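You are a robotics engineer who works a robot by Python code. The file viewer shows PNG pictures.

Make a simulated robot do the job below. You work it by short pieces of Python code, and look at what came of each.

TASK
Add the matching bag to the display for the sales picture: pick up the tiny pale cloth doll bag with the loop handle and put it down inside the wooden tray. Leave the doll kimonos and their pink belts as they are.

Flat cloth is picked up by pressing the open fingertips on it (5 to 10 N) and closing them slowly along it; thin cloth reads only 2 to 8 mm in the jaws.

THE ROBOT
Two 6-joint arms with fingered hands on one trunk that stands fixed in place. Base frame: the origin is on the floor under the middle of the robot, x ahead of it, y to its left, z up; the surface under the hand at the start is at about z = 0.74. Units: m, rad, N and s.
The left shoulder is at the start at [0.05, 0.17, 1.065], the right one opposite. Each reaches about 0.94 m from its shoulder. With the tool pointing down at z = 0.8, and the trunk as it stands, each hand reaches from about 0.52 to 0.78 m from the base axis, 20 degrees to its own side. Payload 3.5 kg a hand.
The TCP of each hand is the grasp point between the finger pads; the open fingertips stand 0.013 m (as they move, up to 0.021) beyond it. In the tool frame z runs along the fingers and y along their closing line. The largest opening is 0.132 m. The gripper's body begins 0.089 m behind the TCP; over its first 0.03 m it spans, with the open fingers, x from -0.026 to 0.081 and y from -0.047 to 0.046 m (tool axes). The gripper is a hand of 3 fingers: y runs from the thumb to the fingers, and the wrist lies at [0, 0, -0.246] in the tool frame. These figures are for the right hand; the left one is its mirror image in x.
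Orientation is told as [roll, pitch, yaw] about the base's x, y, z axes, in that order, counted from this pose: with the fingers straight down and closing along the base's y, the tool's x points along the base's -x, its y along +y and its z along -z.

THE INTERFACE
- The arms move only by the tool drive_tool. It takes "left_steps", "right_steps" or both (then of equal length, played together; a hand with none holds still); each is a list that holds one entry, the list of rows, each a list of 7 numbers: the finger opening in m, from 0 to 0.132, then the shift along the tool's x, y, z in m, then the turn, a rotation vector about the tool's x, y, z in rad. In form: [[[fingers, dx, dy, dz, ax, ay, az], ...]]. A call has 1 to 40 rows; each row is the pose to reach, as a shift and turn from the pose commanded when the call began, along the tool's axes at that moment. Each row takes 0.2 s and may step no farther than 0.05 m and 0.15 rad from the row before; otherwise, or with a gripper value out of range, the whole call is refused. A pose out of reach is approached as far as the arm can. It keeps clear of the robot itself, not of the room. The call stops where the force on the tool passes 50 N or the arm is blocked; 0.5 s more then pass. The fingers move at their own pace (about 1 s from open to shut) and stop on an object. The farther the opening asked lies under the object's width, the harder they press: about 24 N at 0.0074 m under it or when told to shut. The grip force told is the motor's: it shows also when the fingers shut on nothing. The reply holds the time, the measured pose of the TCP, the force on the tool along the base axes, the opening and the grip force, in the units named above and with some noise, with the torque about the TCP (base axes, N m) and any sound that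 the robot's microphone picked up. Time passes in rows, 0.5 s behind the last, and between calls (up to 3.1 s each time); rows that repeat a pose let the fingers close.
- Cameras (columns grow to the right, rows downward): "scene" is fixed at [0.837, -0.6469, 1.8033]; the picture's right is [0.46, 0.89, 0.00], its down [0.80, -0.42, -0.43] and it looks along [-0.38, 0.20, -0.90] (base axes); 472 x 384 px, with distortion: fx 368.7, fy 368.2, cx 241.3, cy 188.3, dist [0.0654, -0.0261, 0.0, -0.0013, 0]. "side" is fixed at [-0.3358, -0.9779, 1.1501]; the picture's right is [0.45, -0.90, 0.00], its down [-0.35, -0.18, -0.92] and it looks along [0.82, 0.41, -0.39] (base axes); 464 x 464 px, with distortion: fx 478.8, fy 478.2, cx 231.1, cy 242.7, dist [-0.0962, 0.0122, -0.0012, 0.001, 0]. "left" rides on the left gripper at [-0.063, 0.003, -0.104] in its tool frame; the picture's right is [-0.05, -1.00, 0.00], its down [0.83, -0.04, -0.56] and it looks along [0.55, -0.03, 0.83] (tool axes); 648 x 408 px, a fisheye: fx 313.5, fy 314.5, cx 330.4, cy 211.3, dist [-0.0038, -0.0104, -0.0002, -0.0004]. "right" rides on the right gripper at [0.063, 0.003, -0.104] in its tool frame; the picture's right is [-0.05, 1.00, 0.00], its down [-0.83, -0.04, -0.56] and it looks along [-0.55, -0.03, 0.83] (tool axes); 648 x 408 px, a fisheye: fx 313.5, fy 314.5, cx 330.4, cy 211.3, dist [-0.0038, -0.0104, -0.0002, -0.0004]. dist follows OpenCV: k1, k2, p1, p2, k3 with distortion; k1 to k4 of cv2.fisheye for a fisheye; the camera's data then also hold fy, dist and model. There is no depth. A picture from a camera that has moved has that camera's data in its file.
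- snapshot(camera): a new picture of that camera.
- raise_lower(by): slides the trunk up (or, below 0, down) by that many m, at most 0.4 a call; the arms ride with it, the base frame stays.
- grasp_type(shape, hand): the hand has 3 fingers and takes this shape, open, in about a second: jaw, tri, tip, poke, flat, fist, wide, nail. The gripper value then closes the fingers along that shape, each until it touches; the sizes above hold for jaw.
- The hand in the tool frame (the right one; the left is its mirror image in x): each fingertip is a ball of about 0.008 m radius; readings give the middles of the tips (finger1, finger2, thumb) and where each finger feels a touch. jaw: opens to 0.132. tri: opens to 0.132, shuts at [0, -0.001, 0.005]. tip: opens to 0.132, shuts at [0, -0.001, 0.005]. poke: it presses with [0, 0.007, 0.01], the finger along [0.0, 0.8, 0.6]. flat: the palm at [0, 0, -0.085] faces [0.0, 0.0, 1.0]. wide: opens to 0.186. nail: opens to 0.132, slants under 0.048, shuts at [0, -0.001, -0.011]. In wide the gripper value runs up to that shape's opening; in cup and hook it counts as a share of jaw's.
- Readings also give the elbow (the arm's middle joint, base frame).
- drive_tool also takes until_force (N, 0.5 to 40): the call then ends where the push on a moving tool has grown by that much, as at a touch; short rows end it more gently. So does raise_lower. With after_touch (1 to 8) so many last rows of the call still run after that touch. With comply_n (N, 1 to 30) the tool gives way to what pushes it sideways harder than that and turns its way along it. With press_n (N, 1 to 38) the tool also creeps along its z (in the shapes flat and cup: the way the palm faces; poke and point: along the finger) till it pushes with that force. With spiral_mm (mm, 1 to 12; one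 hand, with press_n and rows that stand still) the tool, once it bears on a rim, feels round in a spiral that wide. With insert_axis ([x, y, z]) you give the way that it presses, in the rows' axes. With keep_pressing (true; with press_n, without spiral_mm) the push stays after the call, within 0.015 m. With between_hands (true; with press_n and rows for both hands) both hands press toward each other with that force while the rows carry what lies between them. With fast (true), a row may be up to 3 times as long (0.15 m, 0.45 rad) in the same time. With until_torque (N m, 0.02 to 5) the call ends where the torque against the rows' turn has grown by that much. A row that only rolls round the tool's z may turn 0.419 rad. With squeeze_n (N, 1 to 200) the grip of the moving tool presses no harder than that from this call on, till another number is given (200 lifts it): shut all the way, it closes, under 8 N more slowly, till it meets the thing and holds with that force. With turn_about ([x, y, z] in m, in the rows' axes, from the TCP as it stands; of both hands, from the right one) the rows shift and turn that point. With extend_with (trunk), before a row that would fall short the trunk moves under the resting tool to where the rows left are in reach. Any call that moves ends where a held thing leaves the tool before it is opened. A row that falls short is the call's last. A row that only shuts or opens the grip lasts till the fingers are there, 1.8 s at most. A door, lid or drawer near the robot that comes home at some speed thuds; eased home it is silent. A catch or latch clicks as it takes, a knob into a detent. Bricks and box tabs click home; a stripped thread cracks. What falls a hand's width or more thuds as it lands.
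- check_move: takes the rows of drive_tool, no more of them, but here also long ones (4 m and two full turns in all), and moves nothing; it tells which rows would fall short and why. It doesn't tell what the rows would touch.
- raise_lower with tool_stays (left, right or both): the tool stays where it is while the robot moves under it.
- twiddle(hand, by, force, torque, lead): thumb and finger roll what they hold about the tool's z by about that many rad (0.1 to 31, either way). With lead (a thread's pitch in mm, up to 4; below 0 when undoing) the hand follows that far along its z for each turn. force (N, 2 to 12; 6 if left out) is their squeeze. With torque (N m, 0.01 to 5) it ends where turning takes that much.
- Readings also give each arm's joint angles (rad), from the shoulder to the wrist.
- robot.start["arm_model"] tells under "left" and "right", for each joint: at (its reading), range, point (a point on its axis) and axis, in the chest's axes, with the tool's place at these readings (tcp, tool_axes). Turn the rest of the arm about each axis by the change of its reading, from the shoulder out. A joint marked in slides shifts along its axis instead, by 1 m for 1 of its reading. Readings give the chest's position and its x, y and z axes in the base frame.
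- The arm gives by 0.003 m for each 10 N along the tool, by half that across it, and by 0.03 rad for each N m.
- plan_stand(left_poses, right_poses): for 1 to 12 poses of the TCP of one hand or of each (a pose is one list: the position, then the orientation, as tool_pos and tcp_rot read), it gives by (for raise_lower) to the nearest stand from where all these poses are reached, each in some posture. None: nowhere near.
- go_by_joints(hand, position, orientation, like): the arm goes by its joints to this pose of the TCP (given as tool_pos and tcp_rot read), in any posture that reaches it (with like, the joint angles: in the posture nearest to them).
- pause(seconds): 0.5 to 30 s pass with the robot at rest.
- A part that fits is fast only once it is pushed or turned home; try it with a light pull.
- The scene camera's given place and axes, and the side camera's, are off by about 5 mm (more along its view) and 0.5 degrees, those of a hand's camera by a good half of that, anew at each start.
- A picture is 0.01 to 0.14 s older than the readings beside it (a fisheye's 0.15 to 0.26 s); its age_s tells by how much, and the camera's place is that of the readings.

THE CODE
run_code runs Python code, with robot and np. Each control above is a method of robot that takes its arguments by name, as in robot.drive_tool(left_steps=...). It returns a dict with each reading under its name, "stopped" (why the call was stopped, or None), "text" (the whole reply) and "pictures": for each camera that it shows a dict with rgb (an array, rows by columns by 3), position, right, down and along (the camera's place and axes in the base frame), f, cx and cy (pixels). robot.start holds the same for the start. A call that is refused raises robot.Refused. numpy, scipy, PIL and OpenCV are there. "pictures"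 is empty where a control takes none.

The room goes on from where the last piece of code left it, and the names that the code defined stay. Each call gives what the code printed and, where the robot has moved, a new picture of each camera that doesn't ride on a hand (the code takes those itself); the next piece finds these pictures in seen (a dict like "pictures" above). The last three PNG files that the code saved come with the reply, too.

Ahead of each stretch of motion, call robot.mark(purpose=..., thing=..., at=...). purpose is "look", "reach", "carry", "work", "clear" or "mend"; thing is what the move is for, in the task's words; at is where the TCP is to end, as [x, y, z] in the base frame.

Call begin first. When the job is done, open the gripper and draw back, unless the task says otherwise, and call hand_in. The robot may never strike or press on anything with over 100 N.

Request:
begin()

```text
The code runs in /workdir/runs/start0.
time_s: 0.0
left_tool_pos: [0.6685, -0.0401, 0.9576]
left_tcp_rot: [0.0, 0.002, 0.001]
left_contact_force: [-0.5, 0.2, -0.3]
left_ft_torque: [0.02, -0.04, 0.05]
left_gripper_width: 0.132
left_grip_force: 0.0
left_shape: jaw
left_fingertips: [[-0.0118, 0.0741, 0.0059], [0.0112, 0.0738, 0.0053], [0.0004, -0.0746, 0.0042]]
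left_joint angles: [-0.328, 1.784, 0.0, 0.248, 0.0, -1.784, 1.899]
left_elbow: [0.5731, -0.0096, 1.1858]
right_tool_pos: [0.3964, -0.533, 1.0258]
right_tcp_rot: [0.0, 0.0, 0.0]
right_contact_force: [0.5, -0.2, 0.5]
right_ft_torque: [-0.01, 0.01, -0.02]
right_gripper_width: 0.1318
right_grip_force: 0.1
right_shape: jaw
right_fingertips: [[0.0122, 0.0744, 0.0047], [-0.0118, 0.074, 0.0043], [-0.0001, -0.0748, 0.0043]]
right_joint angles: [0.812, 1.965, 0.0, 0.122, 0.0, -1.965, -2.382]
right_elbow: [0.3322, -0.4673, 1.2376]
trunk travel left (down, up): [-0.55, 0.16]
chest position: [-0.0002, -0.0007, 1.0651]
chest axes: [[1.0, 0.0002, -0.0001], [-0.0002, 1.0, 0.0007], [0.0001, -0.0007, 1.0]]
at 0 s; pictures: scene, side
```

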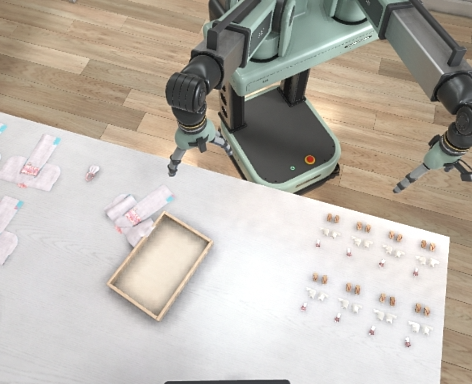

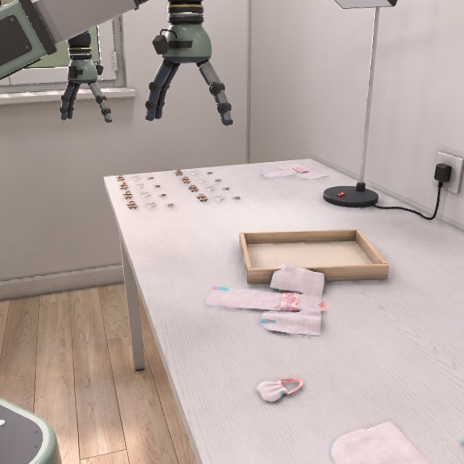

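```python
from PIL import Image
import cv2
print(robot.start.keys())
P=robot.start['pictures']
for k,v in P.items(): print(k,{a:b for a,b in v.items() if a!='rgb'})
def save(img,name,box=None,s=3):
    im=Image.fromarray(img)
    if box: im=im.crop(box)
    im=im.resize((int(im.width*s),int(im.height*s)),Image.BICUBIC); im.save(name)
save(P['scene']['rgb'],'scene.png',(0,100,240,330),5)
save(P['side']['rgb'],'side.png',(190,220,464,464),4)
r=robot.snapshot(camera='right')
pr=r['pictures']['right']
print({a:b for a,b in pr.items() if a!='rgb'})
save(pr['rgb'],'right.png',None,2)
print(robot.start['arm_model'])
```

```text
dict_keys(['stopped', 'text', 'time_s', 'left_tool_pos', 'left_tcp_rot', 'left_contact_force', 'left_ft_torque', 'left_gripper_width', 'left_grip_force', 'left_shape', 'left_fingertips', 'left_joint angles', 'left_elbow', 'right_tool_pos', 'right_tcp_rot', 'right_contact_force', 'right_ft_torque', 'right_gripper_width', 'right_grip_force', 'right_shape', 'right_fingertips', 'right_joint angles', 'right_elbow', 'trunk travel left (down, up)', 'chest position', 'chest axes', 'pictures', 'arm_model'])
scene {'position': array([ 0.837 , -0.6469,  1.8033]), 'right': array([0.4616, 0.8871, 0.    ]), 'down': array([ 0.8014, -0.417 , -0.4288]), 'along': array([-0.3804,  0.1979, -0.9034]), 'f': 368.7, 'cx': 241.3, 'cy': 188.3, 'fy': 368.2, 'dist': array([ 0.0654, -0.0261,  0.    , -0.0013,  0.    ]), 'model': 'radial', 'age_s': 0.12}
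right {'position': array([ 0.3324, -0.5297,  1.1301]), 'right': array([5.230e-02, 9.987e-01, 4.000e-04]), 'down': array([ 0.8309, -0.0437,  0.5548]), 'along': array([ 0.554 , -0.0287, -0.832 ]), 'f': 313.5, 'cx': 330.4, 'cy': 211.3, 'fy': 314.5, 'dist': array([-0.0038, -0.0104, -0.0002, -0.0004]), 'model': 'fisheye', 'age_s': 0.221}
left {'position': array([ 0.7335, -0.037 ,  1.0621]), 'right': array([ 0.0522, -0.9986, -0.0013]), 'down': array([-0.8299, -0.0441,  0.5562]), 'along': array([-0.5555, -0.0279, -0.8311]), 'f': 313.5, 'cx': 330.4, 'cy': 211.3, 'fy': 314.5, 'dist': array([-0.0038, -0.0104, -0.0002, -0.0004]), 'model': 'fisheye', 'age_s': 0.245}
side {'position': array([-0.3358, -0.9779,  1.1501]), 'right': array([ 0.4454, -0.8953,  0.    ]), 'down': array([-0.353 , -0.1756, -0.919 ]), 'along': array([ 0.8228,  0.4093, -0.3942]), 'f': 478.8, 'cx': 231.1, 'cy': 242.7, 'fy': 478.2, 'dist': array([-0.0962,  0.0122, -0.0012,  0.001 ,  0.    ]), 'model': 'radial', 'age_s': 0.112}
{'position': array([ 0.3324, -0.5297,  1.1301]), 'right': array([5.230e-02, 9.987e-01, 4.000e-04]), 'down': array([ 0.8309, -0.0437,  0.5548]), 'along': array([ 0.554 , -0.0287, -0.832 ]), 'f': 313.5, 'cx': 330.4, 'cy': 211.3, 'fy': 314.5, 'dist': array([-0.0038, -0.0104, -0.0002, -0.0004]), 'model': 'fisheye', 'age_s': 0.221}
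{'left': {'at': [-0.3276, 1.78408, 0.0, 0.24819, -0.00017, -1.7839, 1.89839], 'range': [[-1.8675, 1.8675], [0.66323, 2.40855], [0.0, 0.0], [0.0, 0.27925], [-2.86234, 2.86234], [-2.00713, 2.00713], [-3.00197, 3.00197]], 'point': [[0.0499, 0.1706, -0.1294], [0.0499, 0.1707, 0.0006], [0.3275, 0.0764, 0.0642], [0.5757, -0.0079, 0.121], [0.5757, -0.0079, 0.121], [0.6682, -0.0393, 0.1422], [0.6682, -0.0393, 0.0772]], 'axis': [[-0.0001, 0.0007, 1.0], [-0.3217, -0.9468, 0.0006], [0.0, 0.0, 0.0], [0.9254, -0.3143, 0.2119], [-0.9254, 0.3143, -0.2119], [-0.3217, -0.9468, 0.0005], [-0.0003, 0.0006, 1.0]], 'slides': [False, False, False, True, False, False, False], 'tcp': [0.6683, -0.0394, -0.1041], 'tool_axes': [[-1.0, -0.0001, -0.0003], [-0.0001, 1.0, -0.0006], [0.0003, -0.0006, -1.0]]}, 'right': {'at': [0.81105, 1.96524, 0.0, 0.12217, 0.0, -1.96507, -2.38185], 'range': [[-1.8675, 1.8675], [0.66323, 2.40855], [0.0, 0.0], [0.0, 0.27925], [-2.86234, 2.86234], [-2.00713, 2.00713], [-3.00197, 3.00197]], 'point': [[0.0499, -0.1694, -0.1292], [0.0499, -0.1693, 0.0008], [0.2407, -0.37, 0.1162], [0.3311, -0.4652, 0.171], [0.3311, -0.4652, 0.171], [0.3947, -0.5321, 0.2094], [0.3947, -0.5321, 0.1444]], 'axis': [[0.0001, -0.0007, -1.0], [-0.725, -0.6888, 0.0004], [0.0, 0.0, 0.0], [0.6359, -0.6691, 0.3847], [0.6359, -0.6691, 0.3847], [-0.725, -0.6888, 0.0004], [0.0001, -0.0007, -1.0]], 'slides': [False, False, False, True, False, False, False], 'tcp': [0.3947, -0.5323, -0.0369], 'tool_axes': [[-1.0, -0.0001, -0.0001], [-0.0001, 1.0, -0.0007], [0.0001, -0.0007, -1.0]]}}
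at 0 s; pictures: scene.png, side.png, right.png
```

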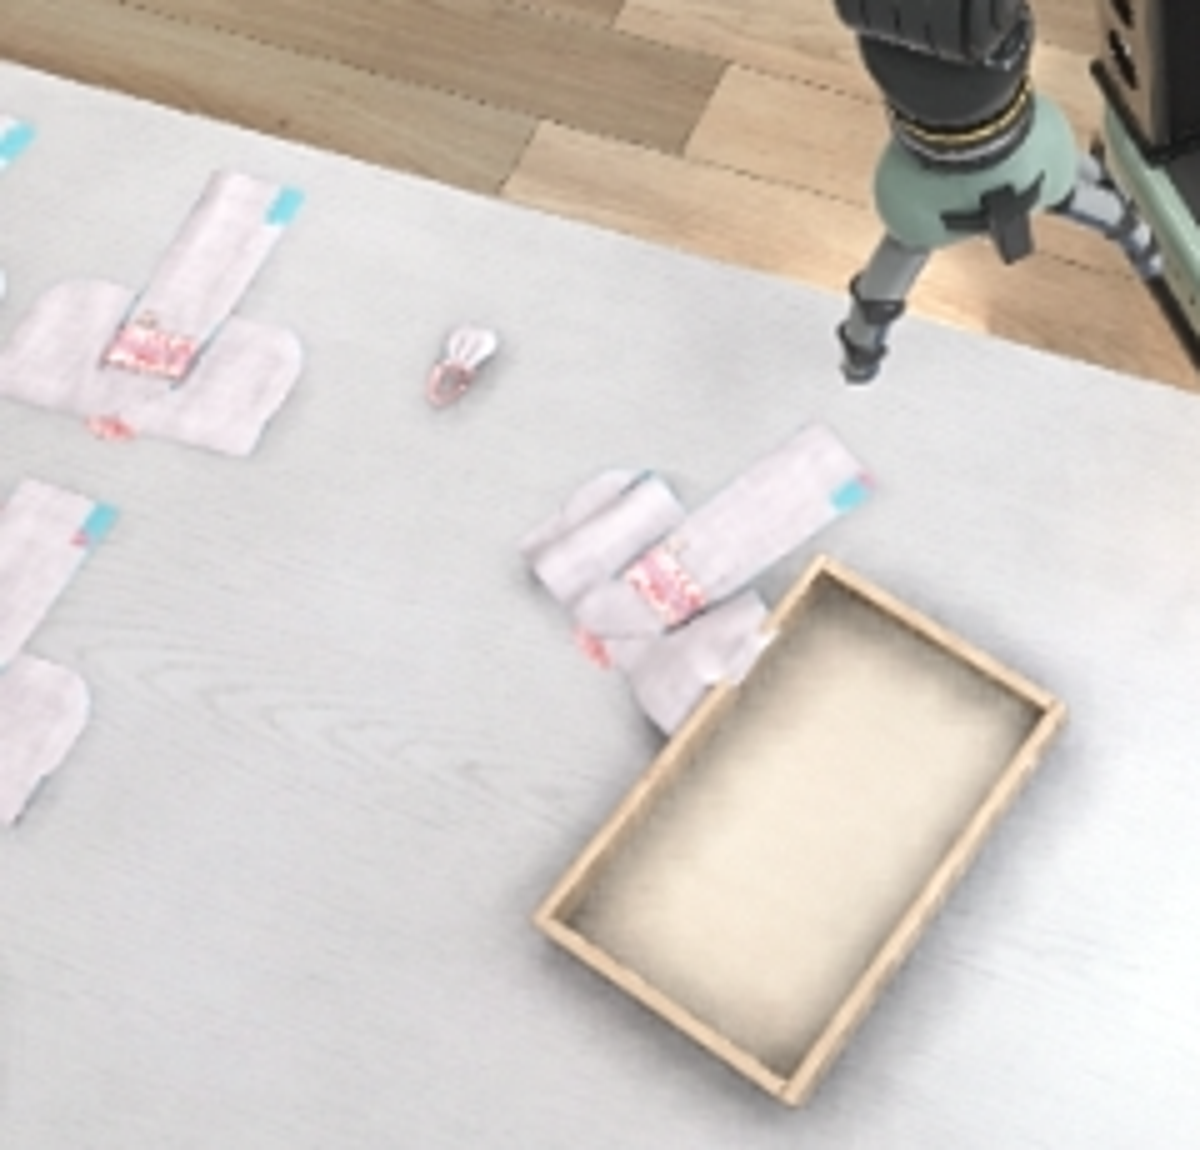

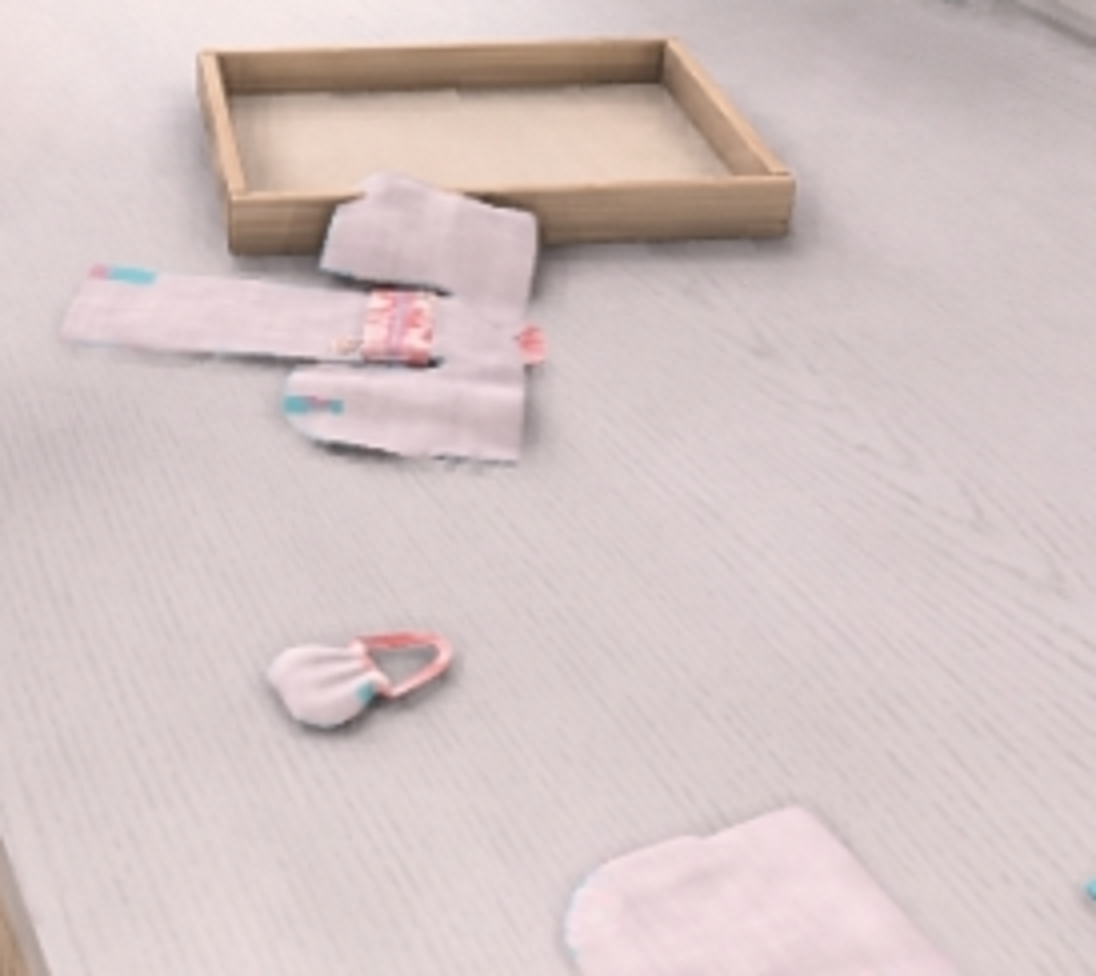

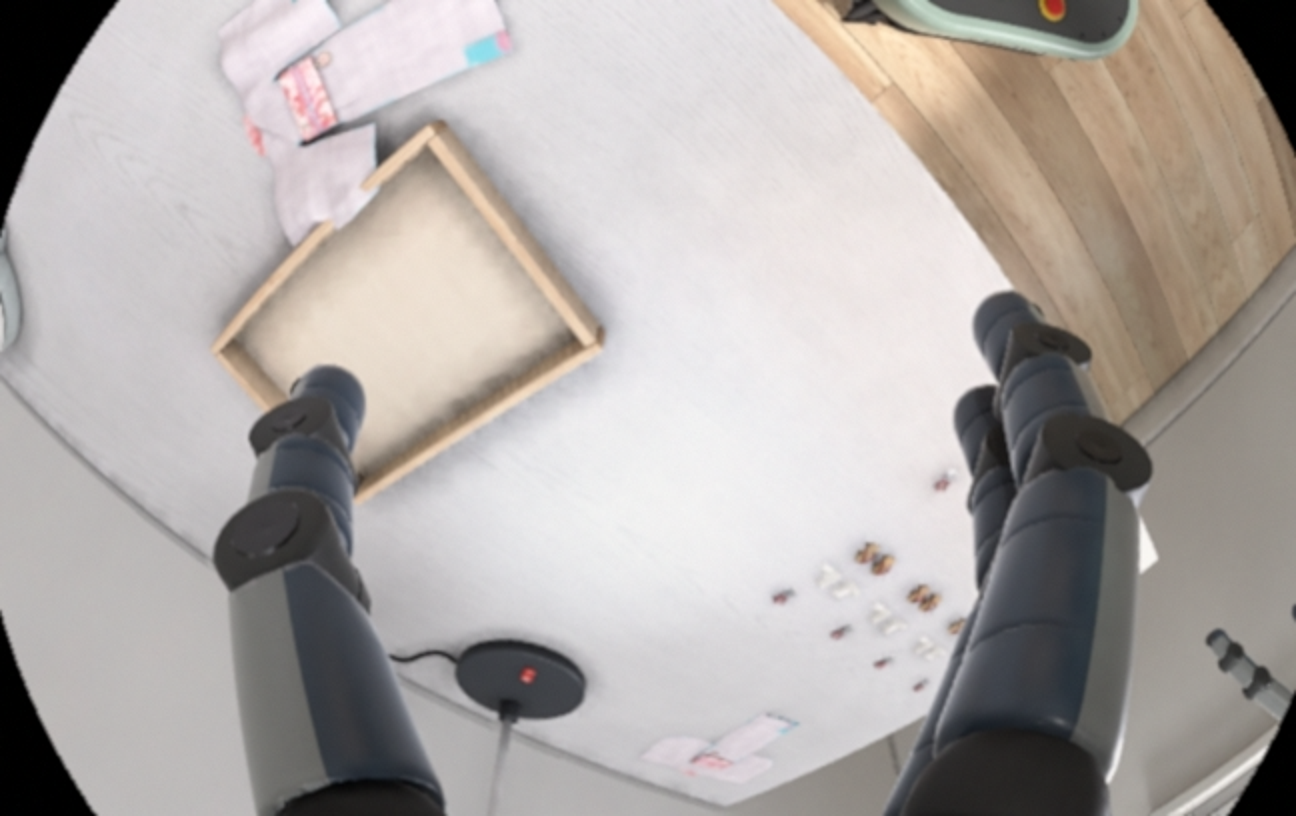

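```python
def ray(c,u,v):
    K=np.array([[c['f'],0,c['cx']],[0,c['fy'],c['cy']],[0,0,1]])
    p=np.array([[[u,v]]],float)
    if c['model']=='fisheye': q=cv2.fisheye.undistortPoints(p,K,np.array(c['dist'],float))[0,0]
    else: q=cv2.undistortPoints(p,K,np.array(c['dist'],float))[0,0]
    d=q[0]*np.array(c['right'])+q[1]*np.array(c['down'])+np.array(c['along'])
    return np.array(c['position']),d/np.linalg.norm(d)
def onz(c,u,v,z):
    o,d=ray(c,u,v); return o+d*(z-o[2])/d[2]
def proj(c,X):
    X=np.atleast_2d(X)-np.array(c['position'])
    Y=np.stack([X@c['right'],X@c['down'],X@c['along']],1)
    K=np.array([[c['f'],0,c['cx']],[0,c['fy'],c['cy']],[0,0,1]])
    if c['model']=='fisheye': q=cv2.fisheye.projectPoints(Y[None],np.zeros(3),np.zeros(3),K,np.array(c['dist'],float))[0]
    else: q=cv2.projectPoints(Y,np.zeros(3),np.zeros(3),K,np.array(c['dist'],float))[0]
    return q.reshape(-1,2)
def tri(*rs):
    A=np.zeros((3,3));b=np.zeros(3)
    for o,d in rs:
        M=np.eye(3)-np.outer(d,d);A+=M;b+=M@o
    X=np.linalg.solve(A,b)
    return X,[round(float(np.linalg.norm(np.cross(X-o,d))),4) for o,d in rs]
np.set_printoptions(precision=4,suppress=True)
sc=P['scene'];sd=P['side']
S=lambda x,y:((x+.5)/5-.5,100+(y+.5)/5-.5)
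D=lambda x,y:(190+(x+.5)/4-.5,220+(y+.5)/4-.5)
R_=lambda x,y:((x+.5)/2-.5,(y+.5)/2-.5)
for n,a,b,c in [('bagbody',(472,346),(318,683),None),('handle tip',(436,403),(450,655),None),('t1',(822,560),(232,196),(437,124)),('t2',(1064,706),(200,52),(604,343)),('t3',(795,1102),(675,40),None),('t4',(537,918),(794,175),(215,350)),('collar',(594,648),(532,343),(254,134))]:
    rs=[ray(sc,*S(*a)),ray(sd,*D(*b))]
    print(n,tri(*rs), onz(sc,*S(*a),.745),onz(sd,*D(*b),.745))
    if c: print('   3:',tri(*rs,ray(pr,*R_(*c))))
save(sc['rgb'],'a.png',(72,152,112,192),20)
save(sd['rgb'],'b.png',(245,360,315,415),14)
save(sc['rgb'],'c.png',(280,190,460,370),5)
```

```text
bagbody (array([ 0.1103, -0.8066,  0.7435]), [0.0026, 0.0026]) [ 0.1105 -0.8039  0.745 ] [ 0.1093 -0.8098  0.745 ]
handle tip (array([ 0.1402, -0.8396,  0.7443]), [0.0029, 0.0029]) [ 0.1399 -0.8367  0.745 ] [ 0.1402 -0.8427  0.745 ]
t1 (array([ 0.364 , -0.6624,  0.7707]), [0.0003, 0.0003]) [ 0.3522 -0.6624  0.745 ] [ 0.4114 -0.6414  0.745 ]
   3: (array([ 0.3614, -0.6622,  0.77  ]), [0.002, 0.0022, 0.0033])
t2 (array([ 0.5136, -0.5741,  0.7703]), [0.0014, 0.0014]) [ 0.5051 -0.571   0.745 ] [ 0.57   -0.5488  0.745 ]
   3: (array([ 0.5116, -0.5748,  0.7695]), [0.0024, 0.0019, 0.0025])
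t3 (array([ 0.6427, -0.7941,  0.7699]), [0.0041, 0.0041]) [ 0.6372 -0.7935  0.745 ] [ 0.7089 -0.7861  0.745 ]
t4 (array([ 0.4894, -0.8825,  0.7735]), [0.0046, 0.0046]) [ 0.4792 -0.8843  0.745 ] [ 0.5545 -0.8799  0.745 ]
   3: (array([ 0.4877, -0.8825,  0.7725]), [0.0043, 0.0053, 0.0023])
collar (array([ 0.3423, -0.8067,  0.7442]), [0.0026, 0.0026]) [ 0.342 -0.804  0.745] [ 0.3417 -0.8095  0.745 ]
   3: (array([ 0.3398, -0.8075,  0.7451]), [0.0039, 0.0025, 0.0029])
at 0 s; pictures: a.png, b.png, c.png
```

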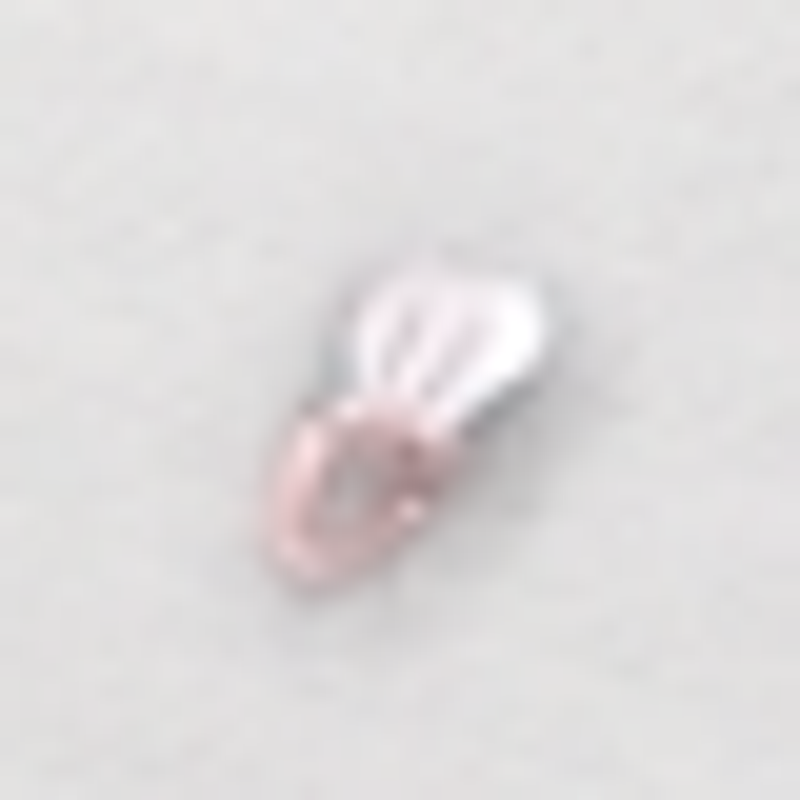

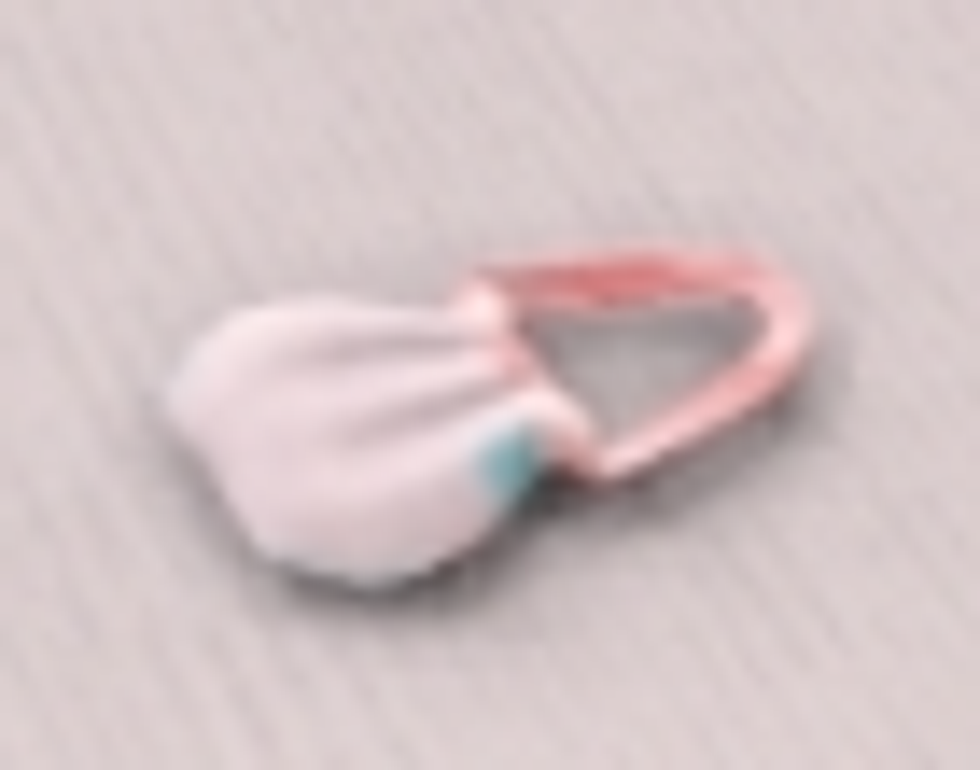

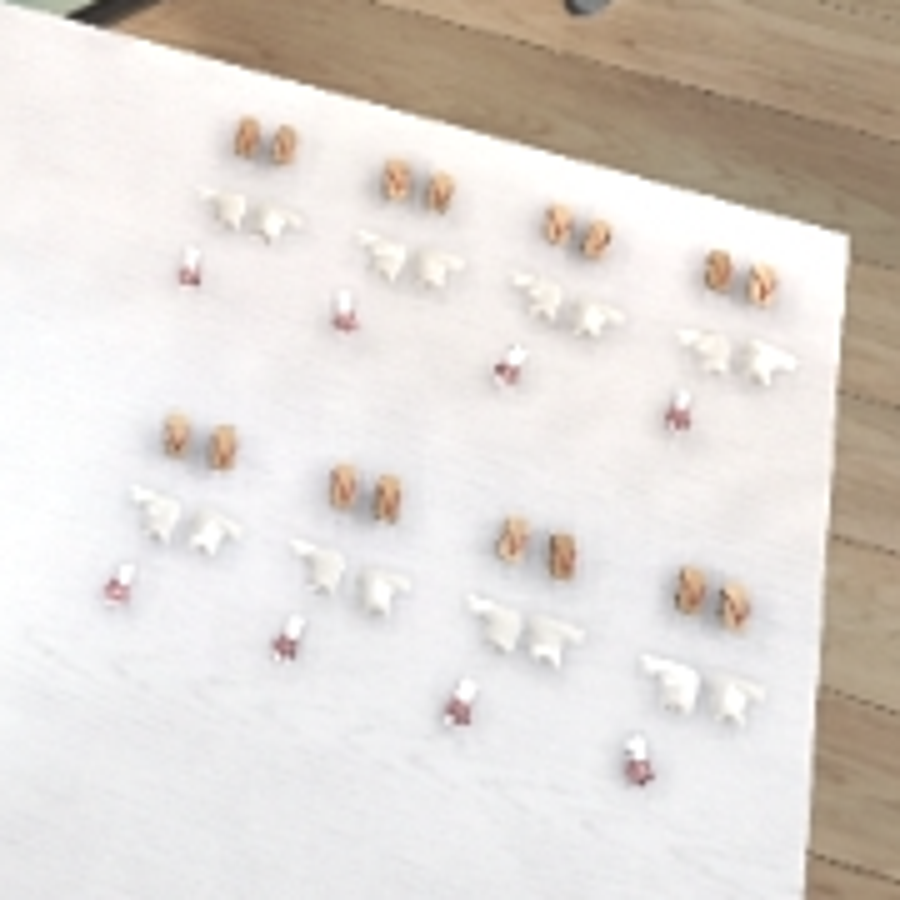

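```python
from scipy.spatial.transform import Rotation as Rot
A=lambda x,y:(72+(x+.5)/20-.5,152+(y+.5)/20-.5)
B=lambda x,y:(245+(x+.5)/14-.5,360+(y+.5)/14-.5)
for p in [(355,320),(420,265),(490,275),(550,320),(510,390),(445,440),(360,400),(305,580)]: print('sc',p,onz(sc,*A(*p),.747))
for p in [(165,400),(230,320),(320,295),(475,285),(595,465),(480,530),(370,585),(260,550),(810,320)]: print('sd',p,onz(sd,*B(*p),.747))
R0=np.diag([-1.,1,-1])
def Rm(rpy): return Rot.from_euler('xyz',rpy).as_matrix()@R0
cmd={'p':np.array(robot.start['right_tool_pos'],float),'R':Rm([0,0,0]),'g':0.132}
def rows_from(poses):
    out=[]
    for p,R,g in poses:
        d=cmd['R'].T@(np.array(p)-cmd['p']); a=Rot.from_matrix(cmd['R'].T@R).as_rotvec()
        out.append([float(g),*map(float,d),*map(float,a)])
    return out
yaw=np.radians(-48)
chk=[([0.11,-0.807,0.85],Rm([0,0,yaw]),.06),([0.11,-0.807,0.753],Rm([0,0,yaw]),.06),([0.11,-0.807,0.85],Rm([0,0,yaw]),.06),([0.3,-0.75,0.87],Rm([0,0,yaw]),.06),([0.481,-0.693,0.85],Rm([0,0,np.radians(-60)]),.06),([0.481,-0.693,0.76],Rm([0,0,np.radians(-60)]),.06),([0.501,-0.728,0.76],Rm([0,0,np.radians(-60)]),.06)]
print(robot.check_move(right_steps=[rows_from(chk)])['text'])
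save(P['left']['rgb'],'a.png',None,2)
```

```text
sc (355, 320) [ 0.1005 -0.8154  0.747 ]
sc (420, 265) [ 0.0955 -0.8031  0.747 ]
sc (490, 275) [ 0.1023 -0.7939  0.747 ]
sc (550, 320) [ 0.1147 -0.788   0.747 ]
sc (510, 390) [ 0.1241 -0.7977  0.747 ]
sc (445, 440) [ 0.1281 -0.8096  0.747 ]
sc (360, 400) [ 0.115  -0.8192  0.747 ]
sc (305, 580) [ 0.1423 -0.8367  0.747 ]
sd (165, 400) [ 0.1039 -0.7945  0.747 ]
sd (230, 320) [ 0.1166 -0.7954  0.747 ]
sd (320, 295) [ 0.1235 -0.8014  0.747 ]
sd (475, 285) [ 0.1311 -0.8137  0.747 ]
sd (595, 465) [ 0.1127 -0.8323  0.747 ]
sd (480, 530) [ 0.1003 -0.8262  0.747 ]
sd (370, 585) [ 0.0896 -0.8202  0.747 ]
sd (260, 550) [ 0.0895 -0.8099  0.747 ]
sd (810, 320) [ 0.1398 -0.843   0.747 ]
right hand would fall short: row 7 (row 7: joint 3 at its end (1 is at the shoulder); short by 0.022 m and 0.0 rad; no clear posture reaches the last pose from here; it does with the tool turned by [-0.14, -0.506, 0.0] rad about the base axes; with extend_with the robot looks for a place from which the rows are in reach)
right fingertips at the last pose, as now bent (base frame): [[0.558, -0.681, 0.756], [0.57, -0.701, 0.756], [0.434, -0.765, 0.757]]
at 0 s; pictures: scene, side, a.png
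```

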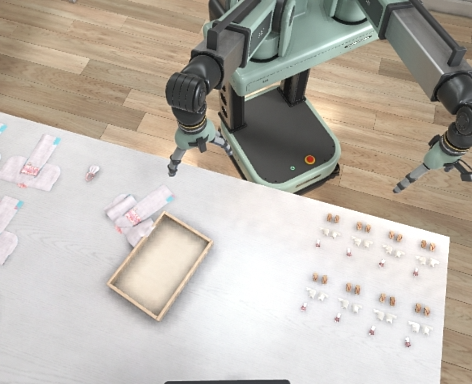

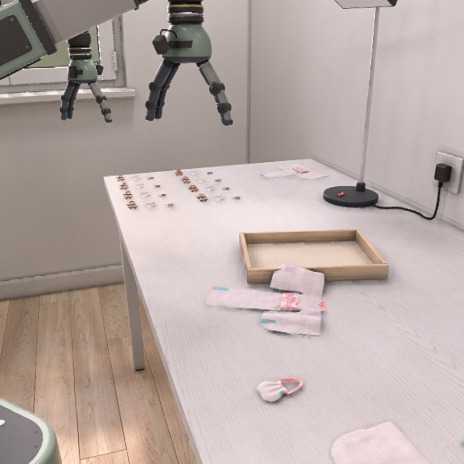

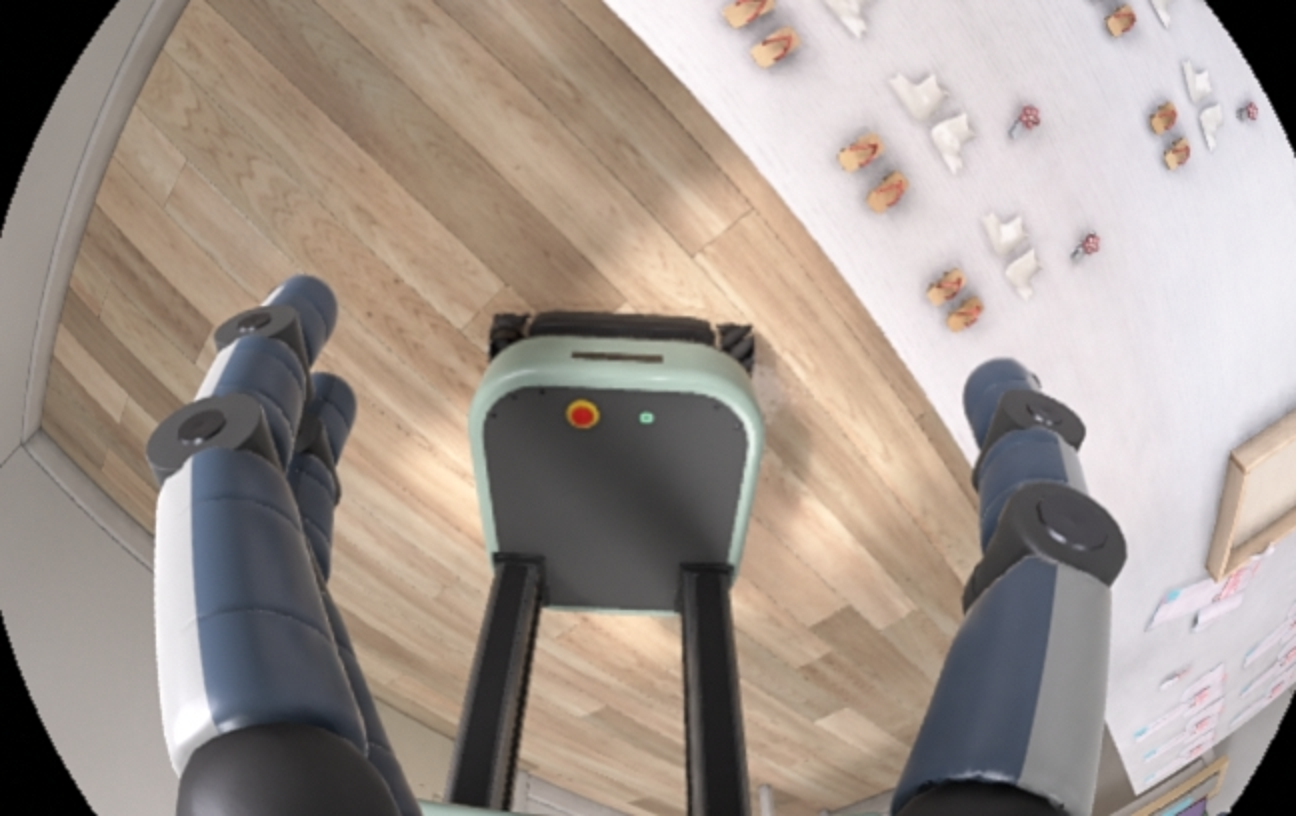

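```python
def smooth(n):
    t=np.arange(1,n+1)/n
    return 0.5*t+0.5*(3*t**2-2*t**3)
def line(p,R,g,n):
    rv=Rot.from_matrix(cmd['R'].T@R).as_rotvec()
    return [(cmd['p']+(np.array(p)-cmd['p'])*s,cmd['R']@Rot.from_rotvec(rv*s).as_matrix(),cmd['g']+(g-cmd['g'])*s) for s in smooth(n)]
def show(r):
    print('stopped',r['stopped'])
    for k in r:
        if k.startswith('right') or k=='time_s': print(k,r[k])
def go(poses,**kw):
    r=robot.drive_tool(right_steps=[rows_from(poses)],**kw)
    cmd['p'],cmd['R'],cmd['g']=np.array(poses[-1][0],float),poses[-1][1],poses[-1][2]
    show(r); return r
tgt=[0.109,-0.807,0.815]
robot.mark(purpose='reach',thing='pale cloth doll bag',at=tgt)
r=go(line(tgt,Rm([0,0,yaw]),0.064,13))
h1=robot.snapshot(camera='right')['pictures']['right']
save(h1['rgb'],'a.png',None,2)
print({a:b for a,b in h1.items() if a!='rgb'})
```

```text
stopped None
time_s 3.9
right_tool_pos [0.1079, -0.8061, 0.8154]
right_tcp_rot [0.0, 0.003, -0.835]
right_contact_force [-0.4, 0.0, 0.0]
right_ft_torque [-0.01, -0.01, 0.01]
right_gripper_width 0.0634
right_grip_force 0.0
right_shape jaw
right_fingertips [[0.012, 0.0399, 0.0053], [-0.0118, 0.0401, 0.0046], [-0.0004, -0.0408, 0.0037]]
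right_joint angles [1.48, 1.567, 0.0, 0.218, 0.0, -1.571, -2.215]
right_elbow [0.1009, -0.7073, 1.0634]
right joints allow a turn about the tool's z of [5.236, -0.698]
{'position': array([ 0.0677, -0.7568,  0.9191]), 'right': array([0.776 , 0.6308, 0.002 ]), 'down': array([ 0.5244, -0.6469,  0.5537]), 'along': array([ 0.3505, -0.4286, -0.8327]), 'f': 313.5, 'cx': 330.4, 'cy': 211.3, 'fy': 314.5, 'dist': array([-0.0038, -0.0104, -0.0002, -0.0004]), 'model': 'fisheye', 'age_s': 0.241}
at 4 s; pictures: scene, side, a.png
```

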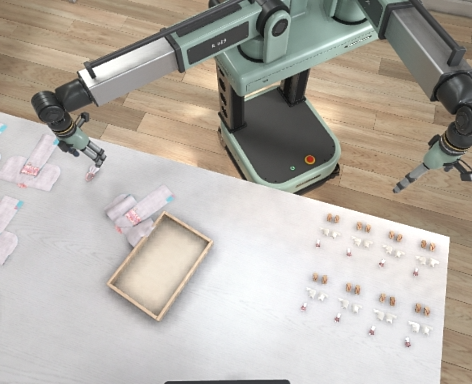

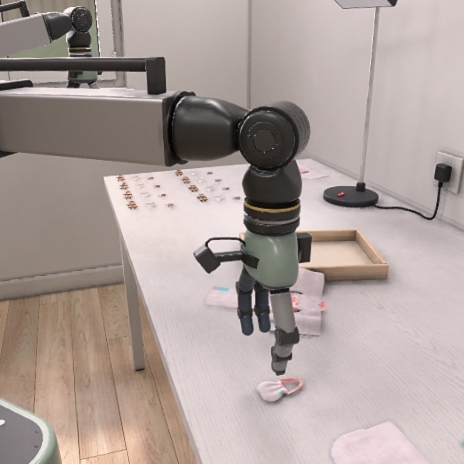

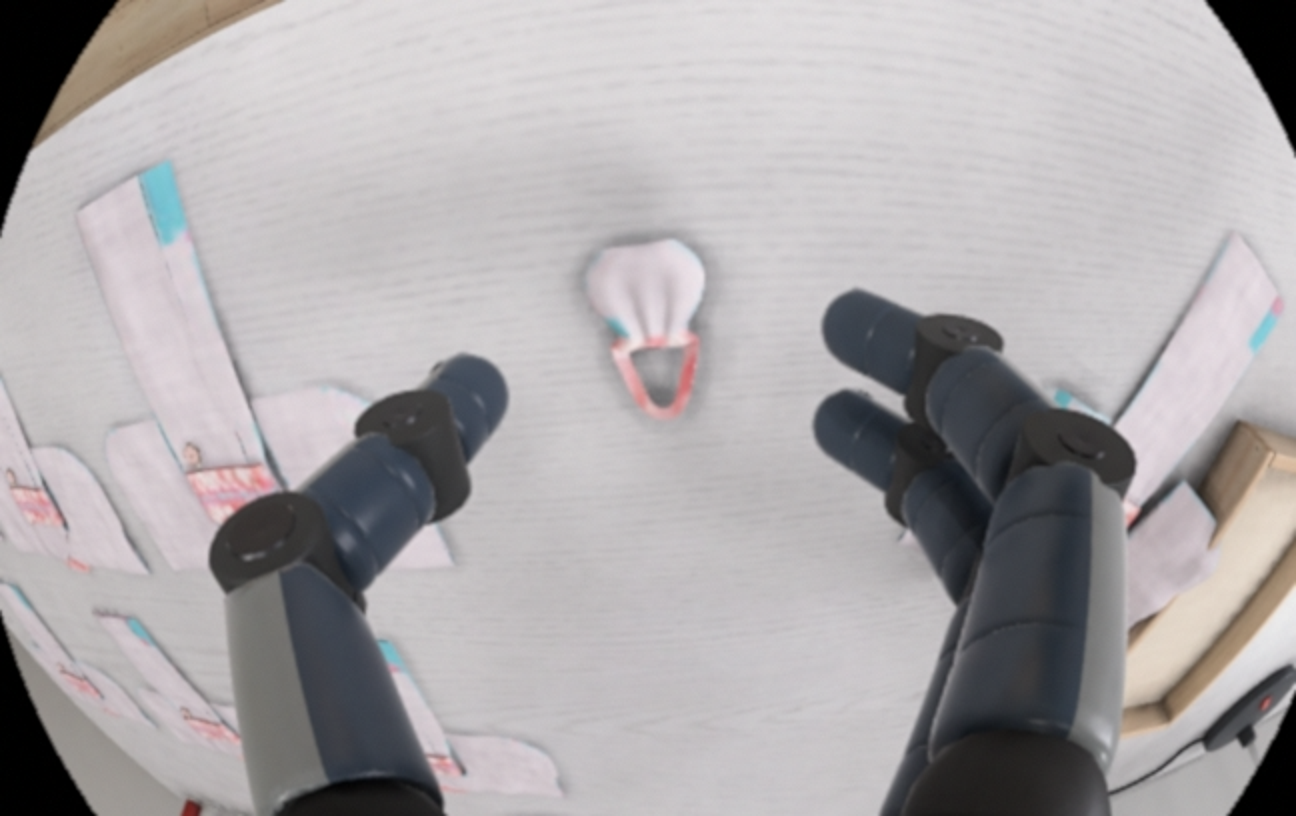

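```python
save(h1['rgb'],'a.png',(270,105,380,220),8)
def tool(X): return cmd['R'].T@(np.array(X)-cmd['p'])
for n,p in [('L',(587,282)),('R',(705,275)),('bot',(640,243)),('neckL',(613,348)),('neckR',(697,337)),('tip',(666,417)),('c',(646,285))]:
    X=onz(h1,*R_(*p),.746); print(n,X,tool(X))
print('neckL',tri(ray(h1,*R_(613,348)),ray(sd,*B(597,468))))
print('neckR',tri(ray(h1,*R_(697,337)),ray(sd,*B(475,280))))
print('tip',tri(ray(h1,*R_(666,413)),ray(sd,*B(795,315))),tri(ray(h1,*R_(666,413)),ray(sc,*A(312,570))))
print('cyan',tri(ray(h1,*R_(617,327)),ray(sd,*B(505,462))))
# fingertips check
rr=r
Rt=Rm(rr['right_tcp_rot'])
for t in rr['right_fingertips']: print(proj(h1,np.array(rr['right_tool_pos'])+Rt@np.array(t))*2+.5, proj(sd,np.array(rr['right_tool_pos'])+Rt@np.array(t)))
save(seen['side']['rgb'],'b.png',(220,300,320,415),8)
```

```text
L [ 0.0923 -0.8211  0.746 ] [ 0.0007 -0.0219  0.069 ]
R [ 0.1178 -0.7977  0.746 ] [0.001  0.0128 0.069 ]
bot [ 0.097 -0.802  0.746] [ 0.0117 -0.0055  0.069 ]
neckL [ 0.1114 -0.8337  0.746 ] [-0.0215 -0.0161  0.069 ]
neckR [ 0.1292 -0.8145  0.746 ] [-0.0191  0.0099  0.069 ]
tip [ 0.1402 -0.8431  0.746 ] [-0.0477 -0.0009  0.069 ]
c [ 0.1065 -0.8111  0.746 ] [-0.0013 -0.0046  0.069 ]
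neckL (array([ 0.111 , -0.8329,  0.7481]), [0.0001, 0.0001])
neckR (array([ 0.1285, -0.814 ,  0.7492]), [0.0006, 0.0006])
tip (array([ 0.139 , -0.8415,  0.7473]), [0.0004, 0.0004]) (array([ 0.1394, -0.8382,  0.7467]), [0.0031, 0.0031])
cyan (array([ 0.1072, -0.8258,  0.7492]), [0.0001, 0.0001])
[[859.8241 325.4434]] [[248.1146 331.1701]]
[[849.6713 427.5994]] [[265.8951 327.808 ]]
[[464.9369 402.2764]] [[280.376  366.9848]]
at 4 s; pictures: a.png, b.png
```

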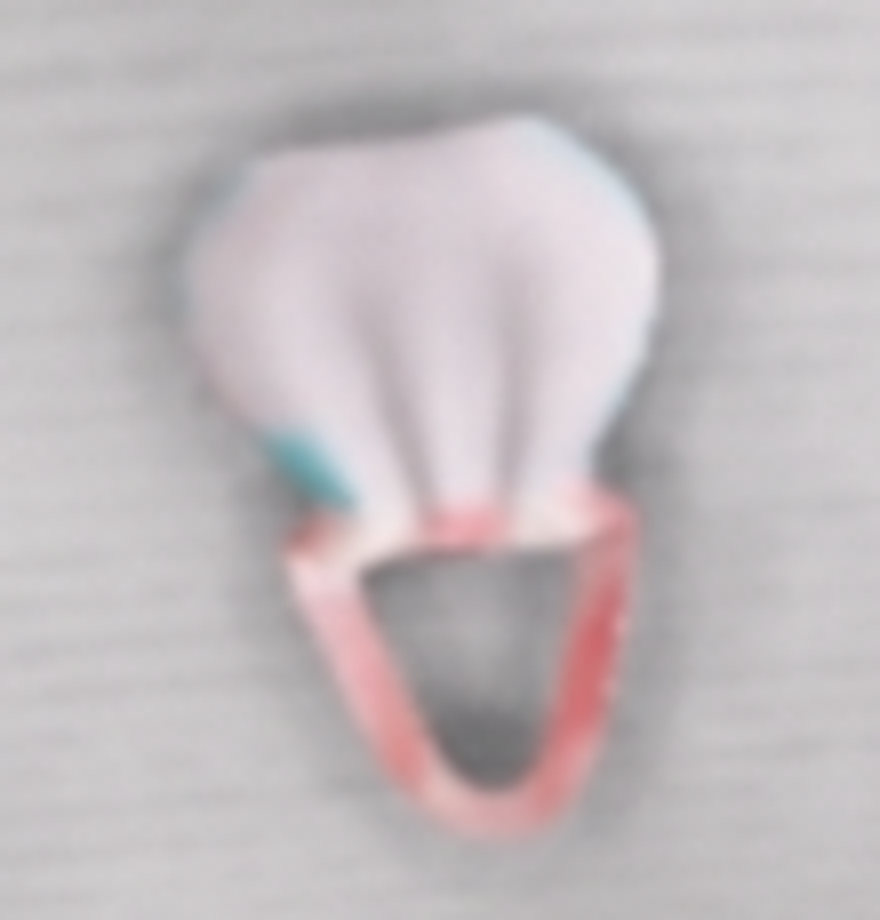

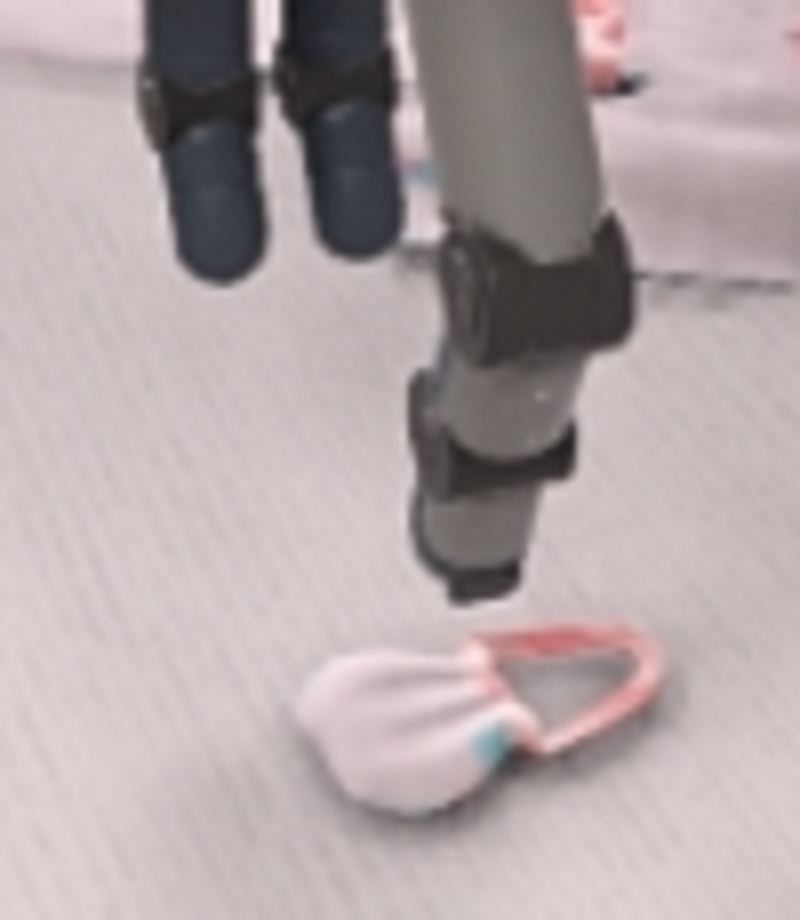

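```python
yaw=np.radians(-44.5)
Rg=Rm([0,0,yaw])
gp=np.array([0.1078,-0.8117,0.753])
robot.mark(purpose='reach',thing='pale cloth doll bag',at=gp.tolist())
poses=line([gp[0],gp[1],0.772],Rg,0.058,4)
poses+=[(np.array([gp[0],gp[1],z]),Rg,0.058) for z in (0.765,0.760,0.757,0.7545,0.752,0.750,0.748)]
r=go(poses,until_force=2.5)
print(r['text'])
h2=robot.snapshot(camera='right')['pictures']['right']
save(h2['rgb'],'a.png',None,2)
s2=robot.snapshot(camera='side')['pictures']['side']
save(s2['rgb'],'b.png',(220,320,330,430),8)
```

```text
stopped stopped in row 11 (right hand): the force on the tool changed by as much as was asked; the commanded pose now lies on the row's line, as far along as the tool got
time_s 7.6
right_tool_pos [0.1068, -0.8121, 0.7551]
right_tcp_rot [0.001, 0.004, -0.779]
right_contact_force [0.8, 0.6, 1.0]
right_ft_torque [0.02, 0.01, 0.01]
right_gripper_width 0.0575
right_grip_force 0.0
right_shape jaw
right_fingertips [[0.0125, 0.0372, 0.0049], [-0.0122, 0.036, 0.005], [0.0001, -0.0387, 0.0038]]
right_touch [None, [-0.0141, 0.0387, 0.0153], None]
right_joint angles [1.482, 1.475, 0.0, 0.229, -0.002, -1.477, -2.272]
right_elbow [0.0984, -0.7129, 1.0117]
right joints allow a turn about the tool's z of [5.236, -0.698]
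time_s: 7.6
left_tool_pos: [0.6677, -0.041, 0.9595]
left_tcp_rot: [0.002, 0.002, 0.001]
left_contact_force: [0.4, 0.3, -0.6]
left_ft_torque: [0.02, -0.01, 0.01]
left_gripper_width: 0.132
left_grip_force: 0.0
left_shape: jaw
left_fingertips: [[-0.0118, 0.0741, 0.0059], [0.0112, 0.0738, 0.0053], [0.0004, -0.0746, 0.0042]]
left_joint angles: [-0.328, 1.784, 0.0, 0.248, 0.0, -1.785, 1.899]
left_elbow: [0.5751, -0.0079, 1.1852]
right_tool_pos: [0.1068, -0.8121, 0.7551]
right_tcp_rot: [0.001, 0.004, -0.779]
right_contact_force: [0.8, 0.6, 1.0]
right_ft_torque: [0.02, 0.01, 0.01]
right_gripper_width: 0.0575
right_grip_force: 0.0
right_shape: jaw
right_fingertips: [[0.0125, 0.0372, 0.0049], [-0.0122, 0.036, 0.005], [0.0001, -0.0387, 0.0038]]
right_touch: [-, [-0.0141, 0.0387, 0.0153], -]
right_joint angles: [1.482, 1.475, 0.0, 0.229, -0.002, -1.477, -2.272]
right_elbow: [0.0984, -0.7129, 1.0117]
right joints allow a turn about the tool's z of: [5.236, -0.698]
trunk travel left (down, up): [-0.55, 0.16]
chest position: [-0.0005, -0.001, 1.0651]
chest axes: [[1.0, 0.0, 0.0002], [0.0, 1.0, 0.0009], [-0.0002, -0.0009, 1.0]]
stopped in row 11 (right hand): the force on the tool changed by as much as was asked; the commanded pose now lies on the row's line, as far along as the tool got
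at 8 s; pictures: scene, side, a.png, b.png
```

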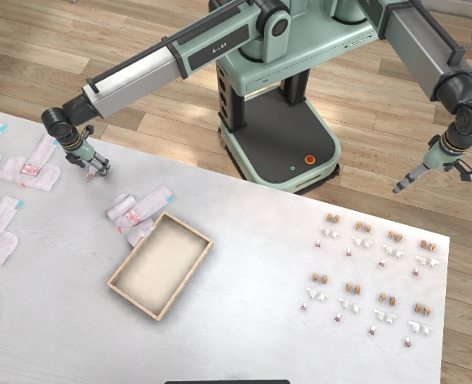

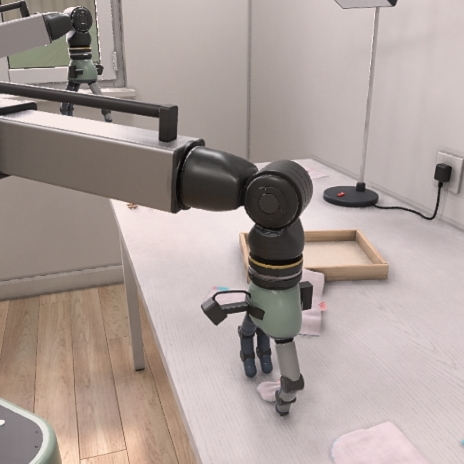

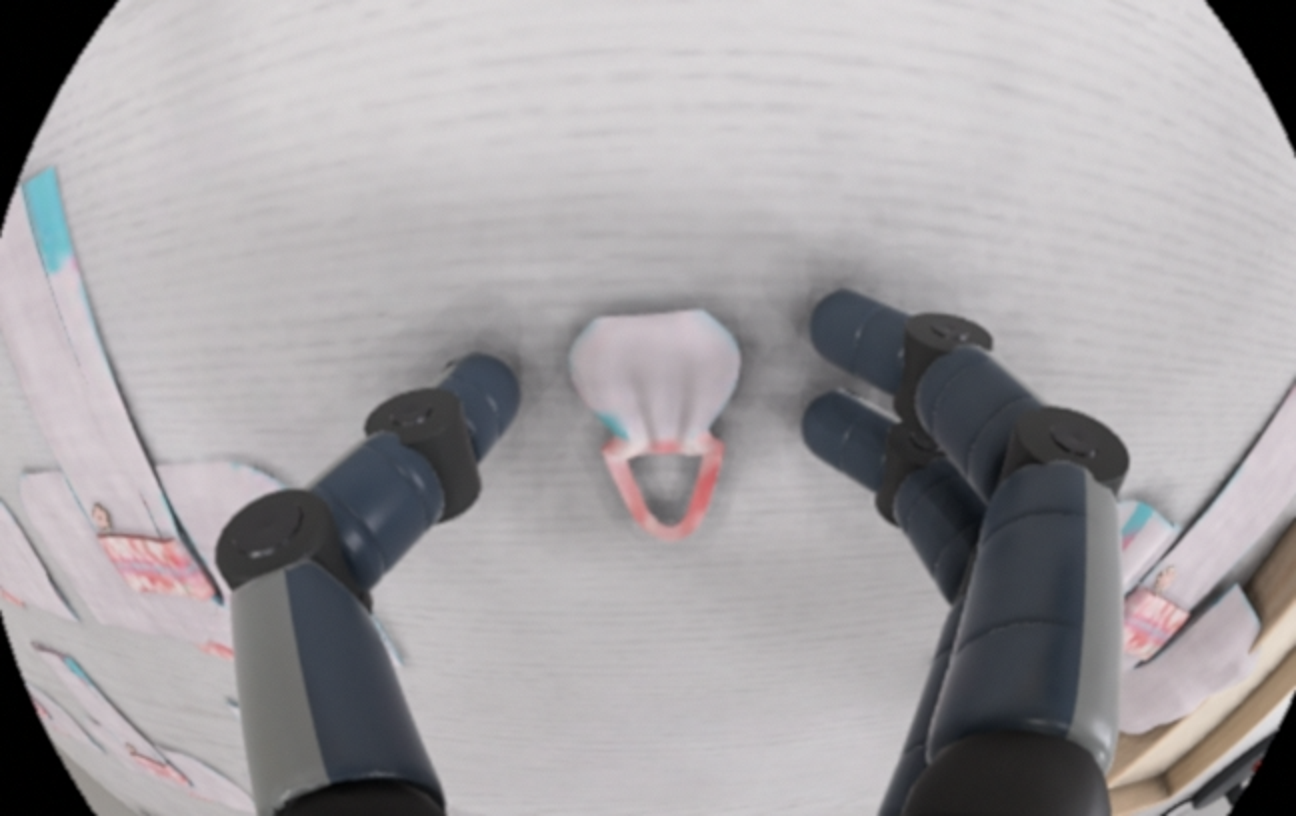

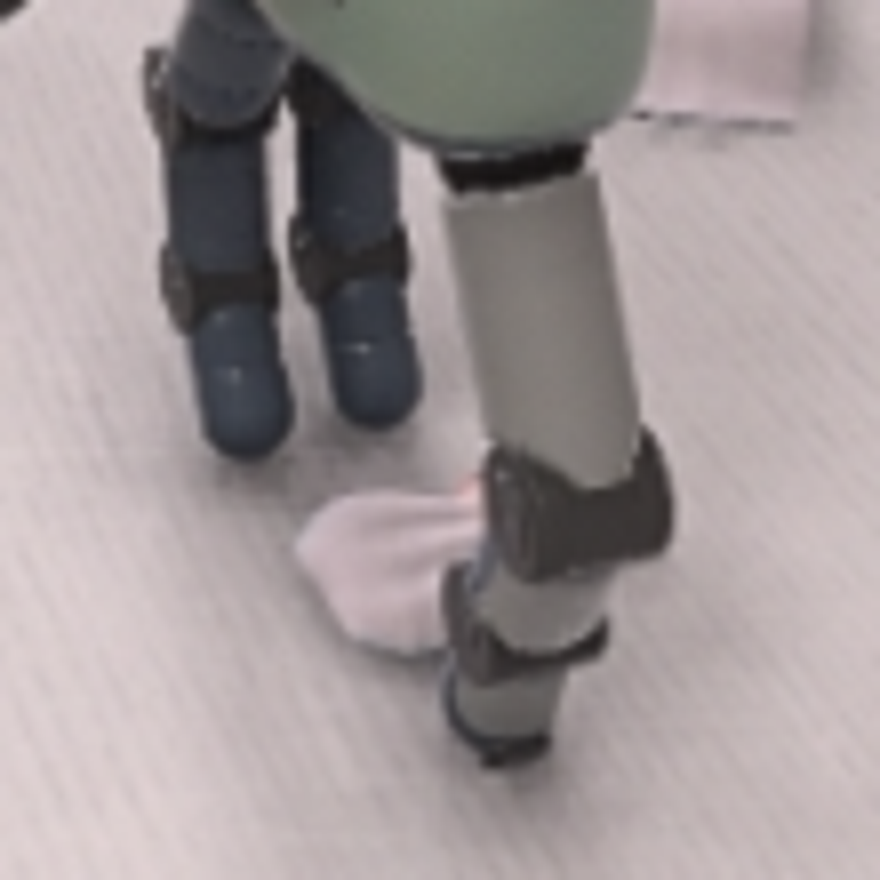

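```python
cmd['p']=np.array([gp[0],gp[1],0.7548])
p=cmd['p']+[0,0,0.0005]
r=go([(p,Rg,0.046),(p,Rg,0.034),(p,Rg,0.0),(p,Rg,0.0)],squeeze_n=8)
h3=robot.snapshot(camera='right')['pictures']['right']
save(h3['rgb'],'a.png',(200,90,460,320),4)
s2=robot.snapshot(camera='side')['pictures']['side']
save(s2['rgb'],'b.png',(220,320,330,430),8)
```

```text
stopped None
time_s 10.3
right_tool_pos [0.1064, -0.8133, 0.7548]
right_tcp_rot [0.001, 0.004, -0.779]
right_contact_force [0.4, 0.2, 0.5]
right_mean force [-0.26, 0.15, 0.2]
right_ft_torque [-0.03, 0.02, -0.03]
right_gripper_width 0.0064
right_grip_force 0.0
right_shape jaw
right_fingertips [[0.012, 0.0115, 0.005], [-0.0115, 0.0137, 0.005], [-0.0004, -0.0094, 0.0039]]
right_joint angles [1.482, 1.475, 0.0, 0.227, -0.003, -1.477, -2.272]
right_elbow [0.0975, -0.7143, 1.0138]
right joints allow a turn about the tool's z of [5.236, -0.698]
at 11 s; pictures: scene, side, a.png, b.png
```

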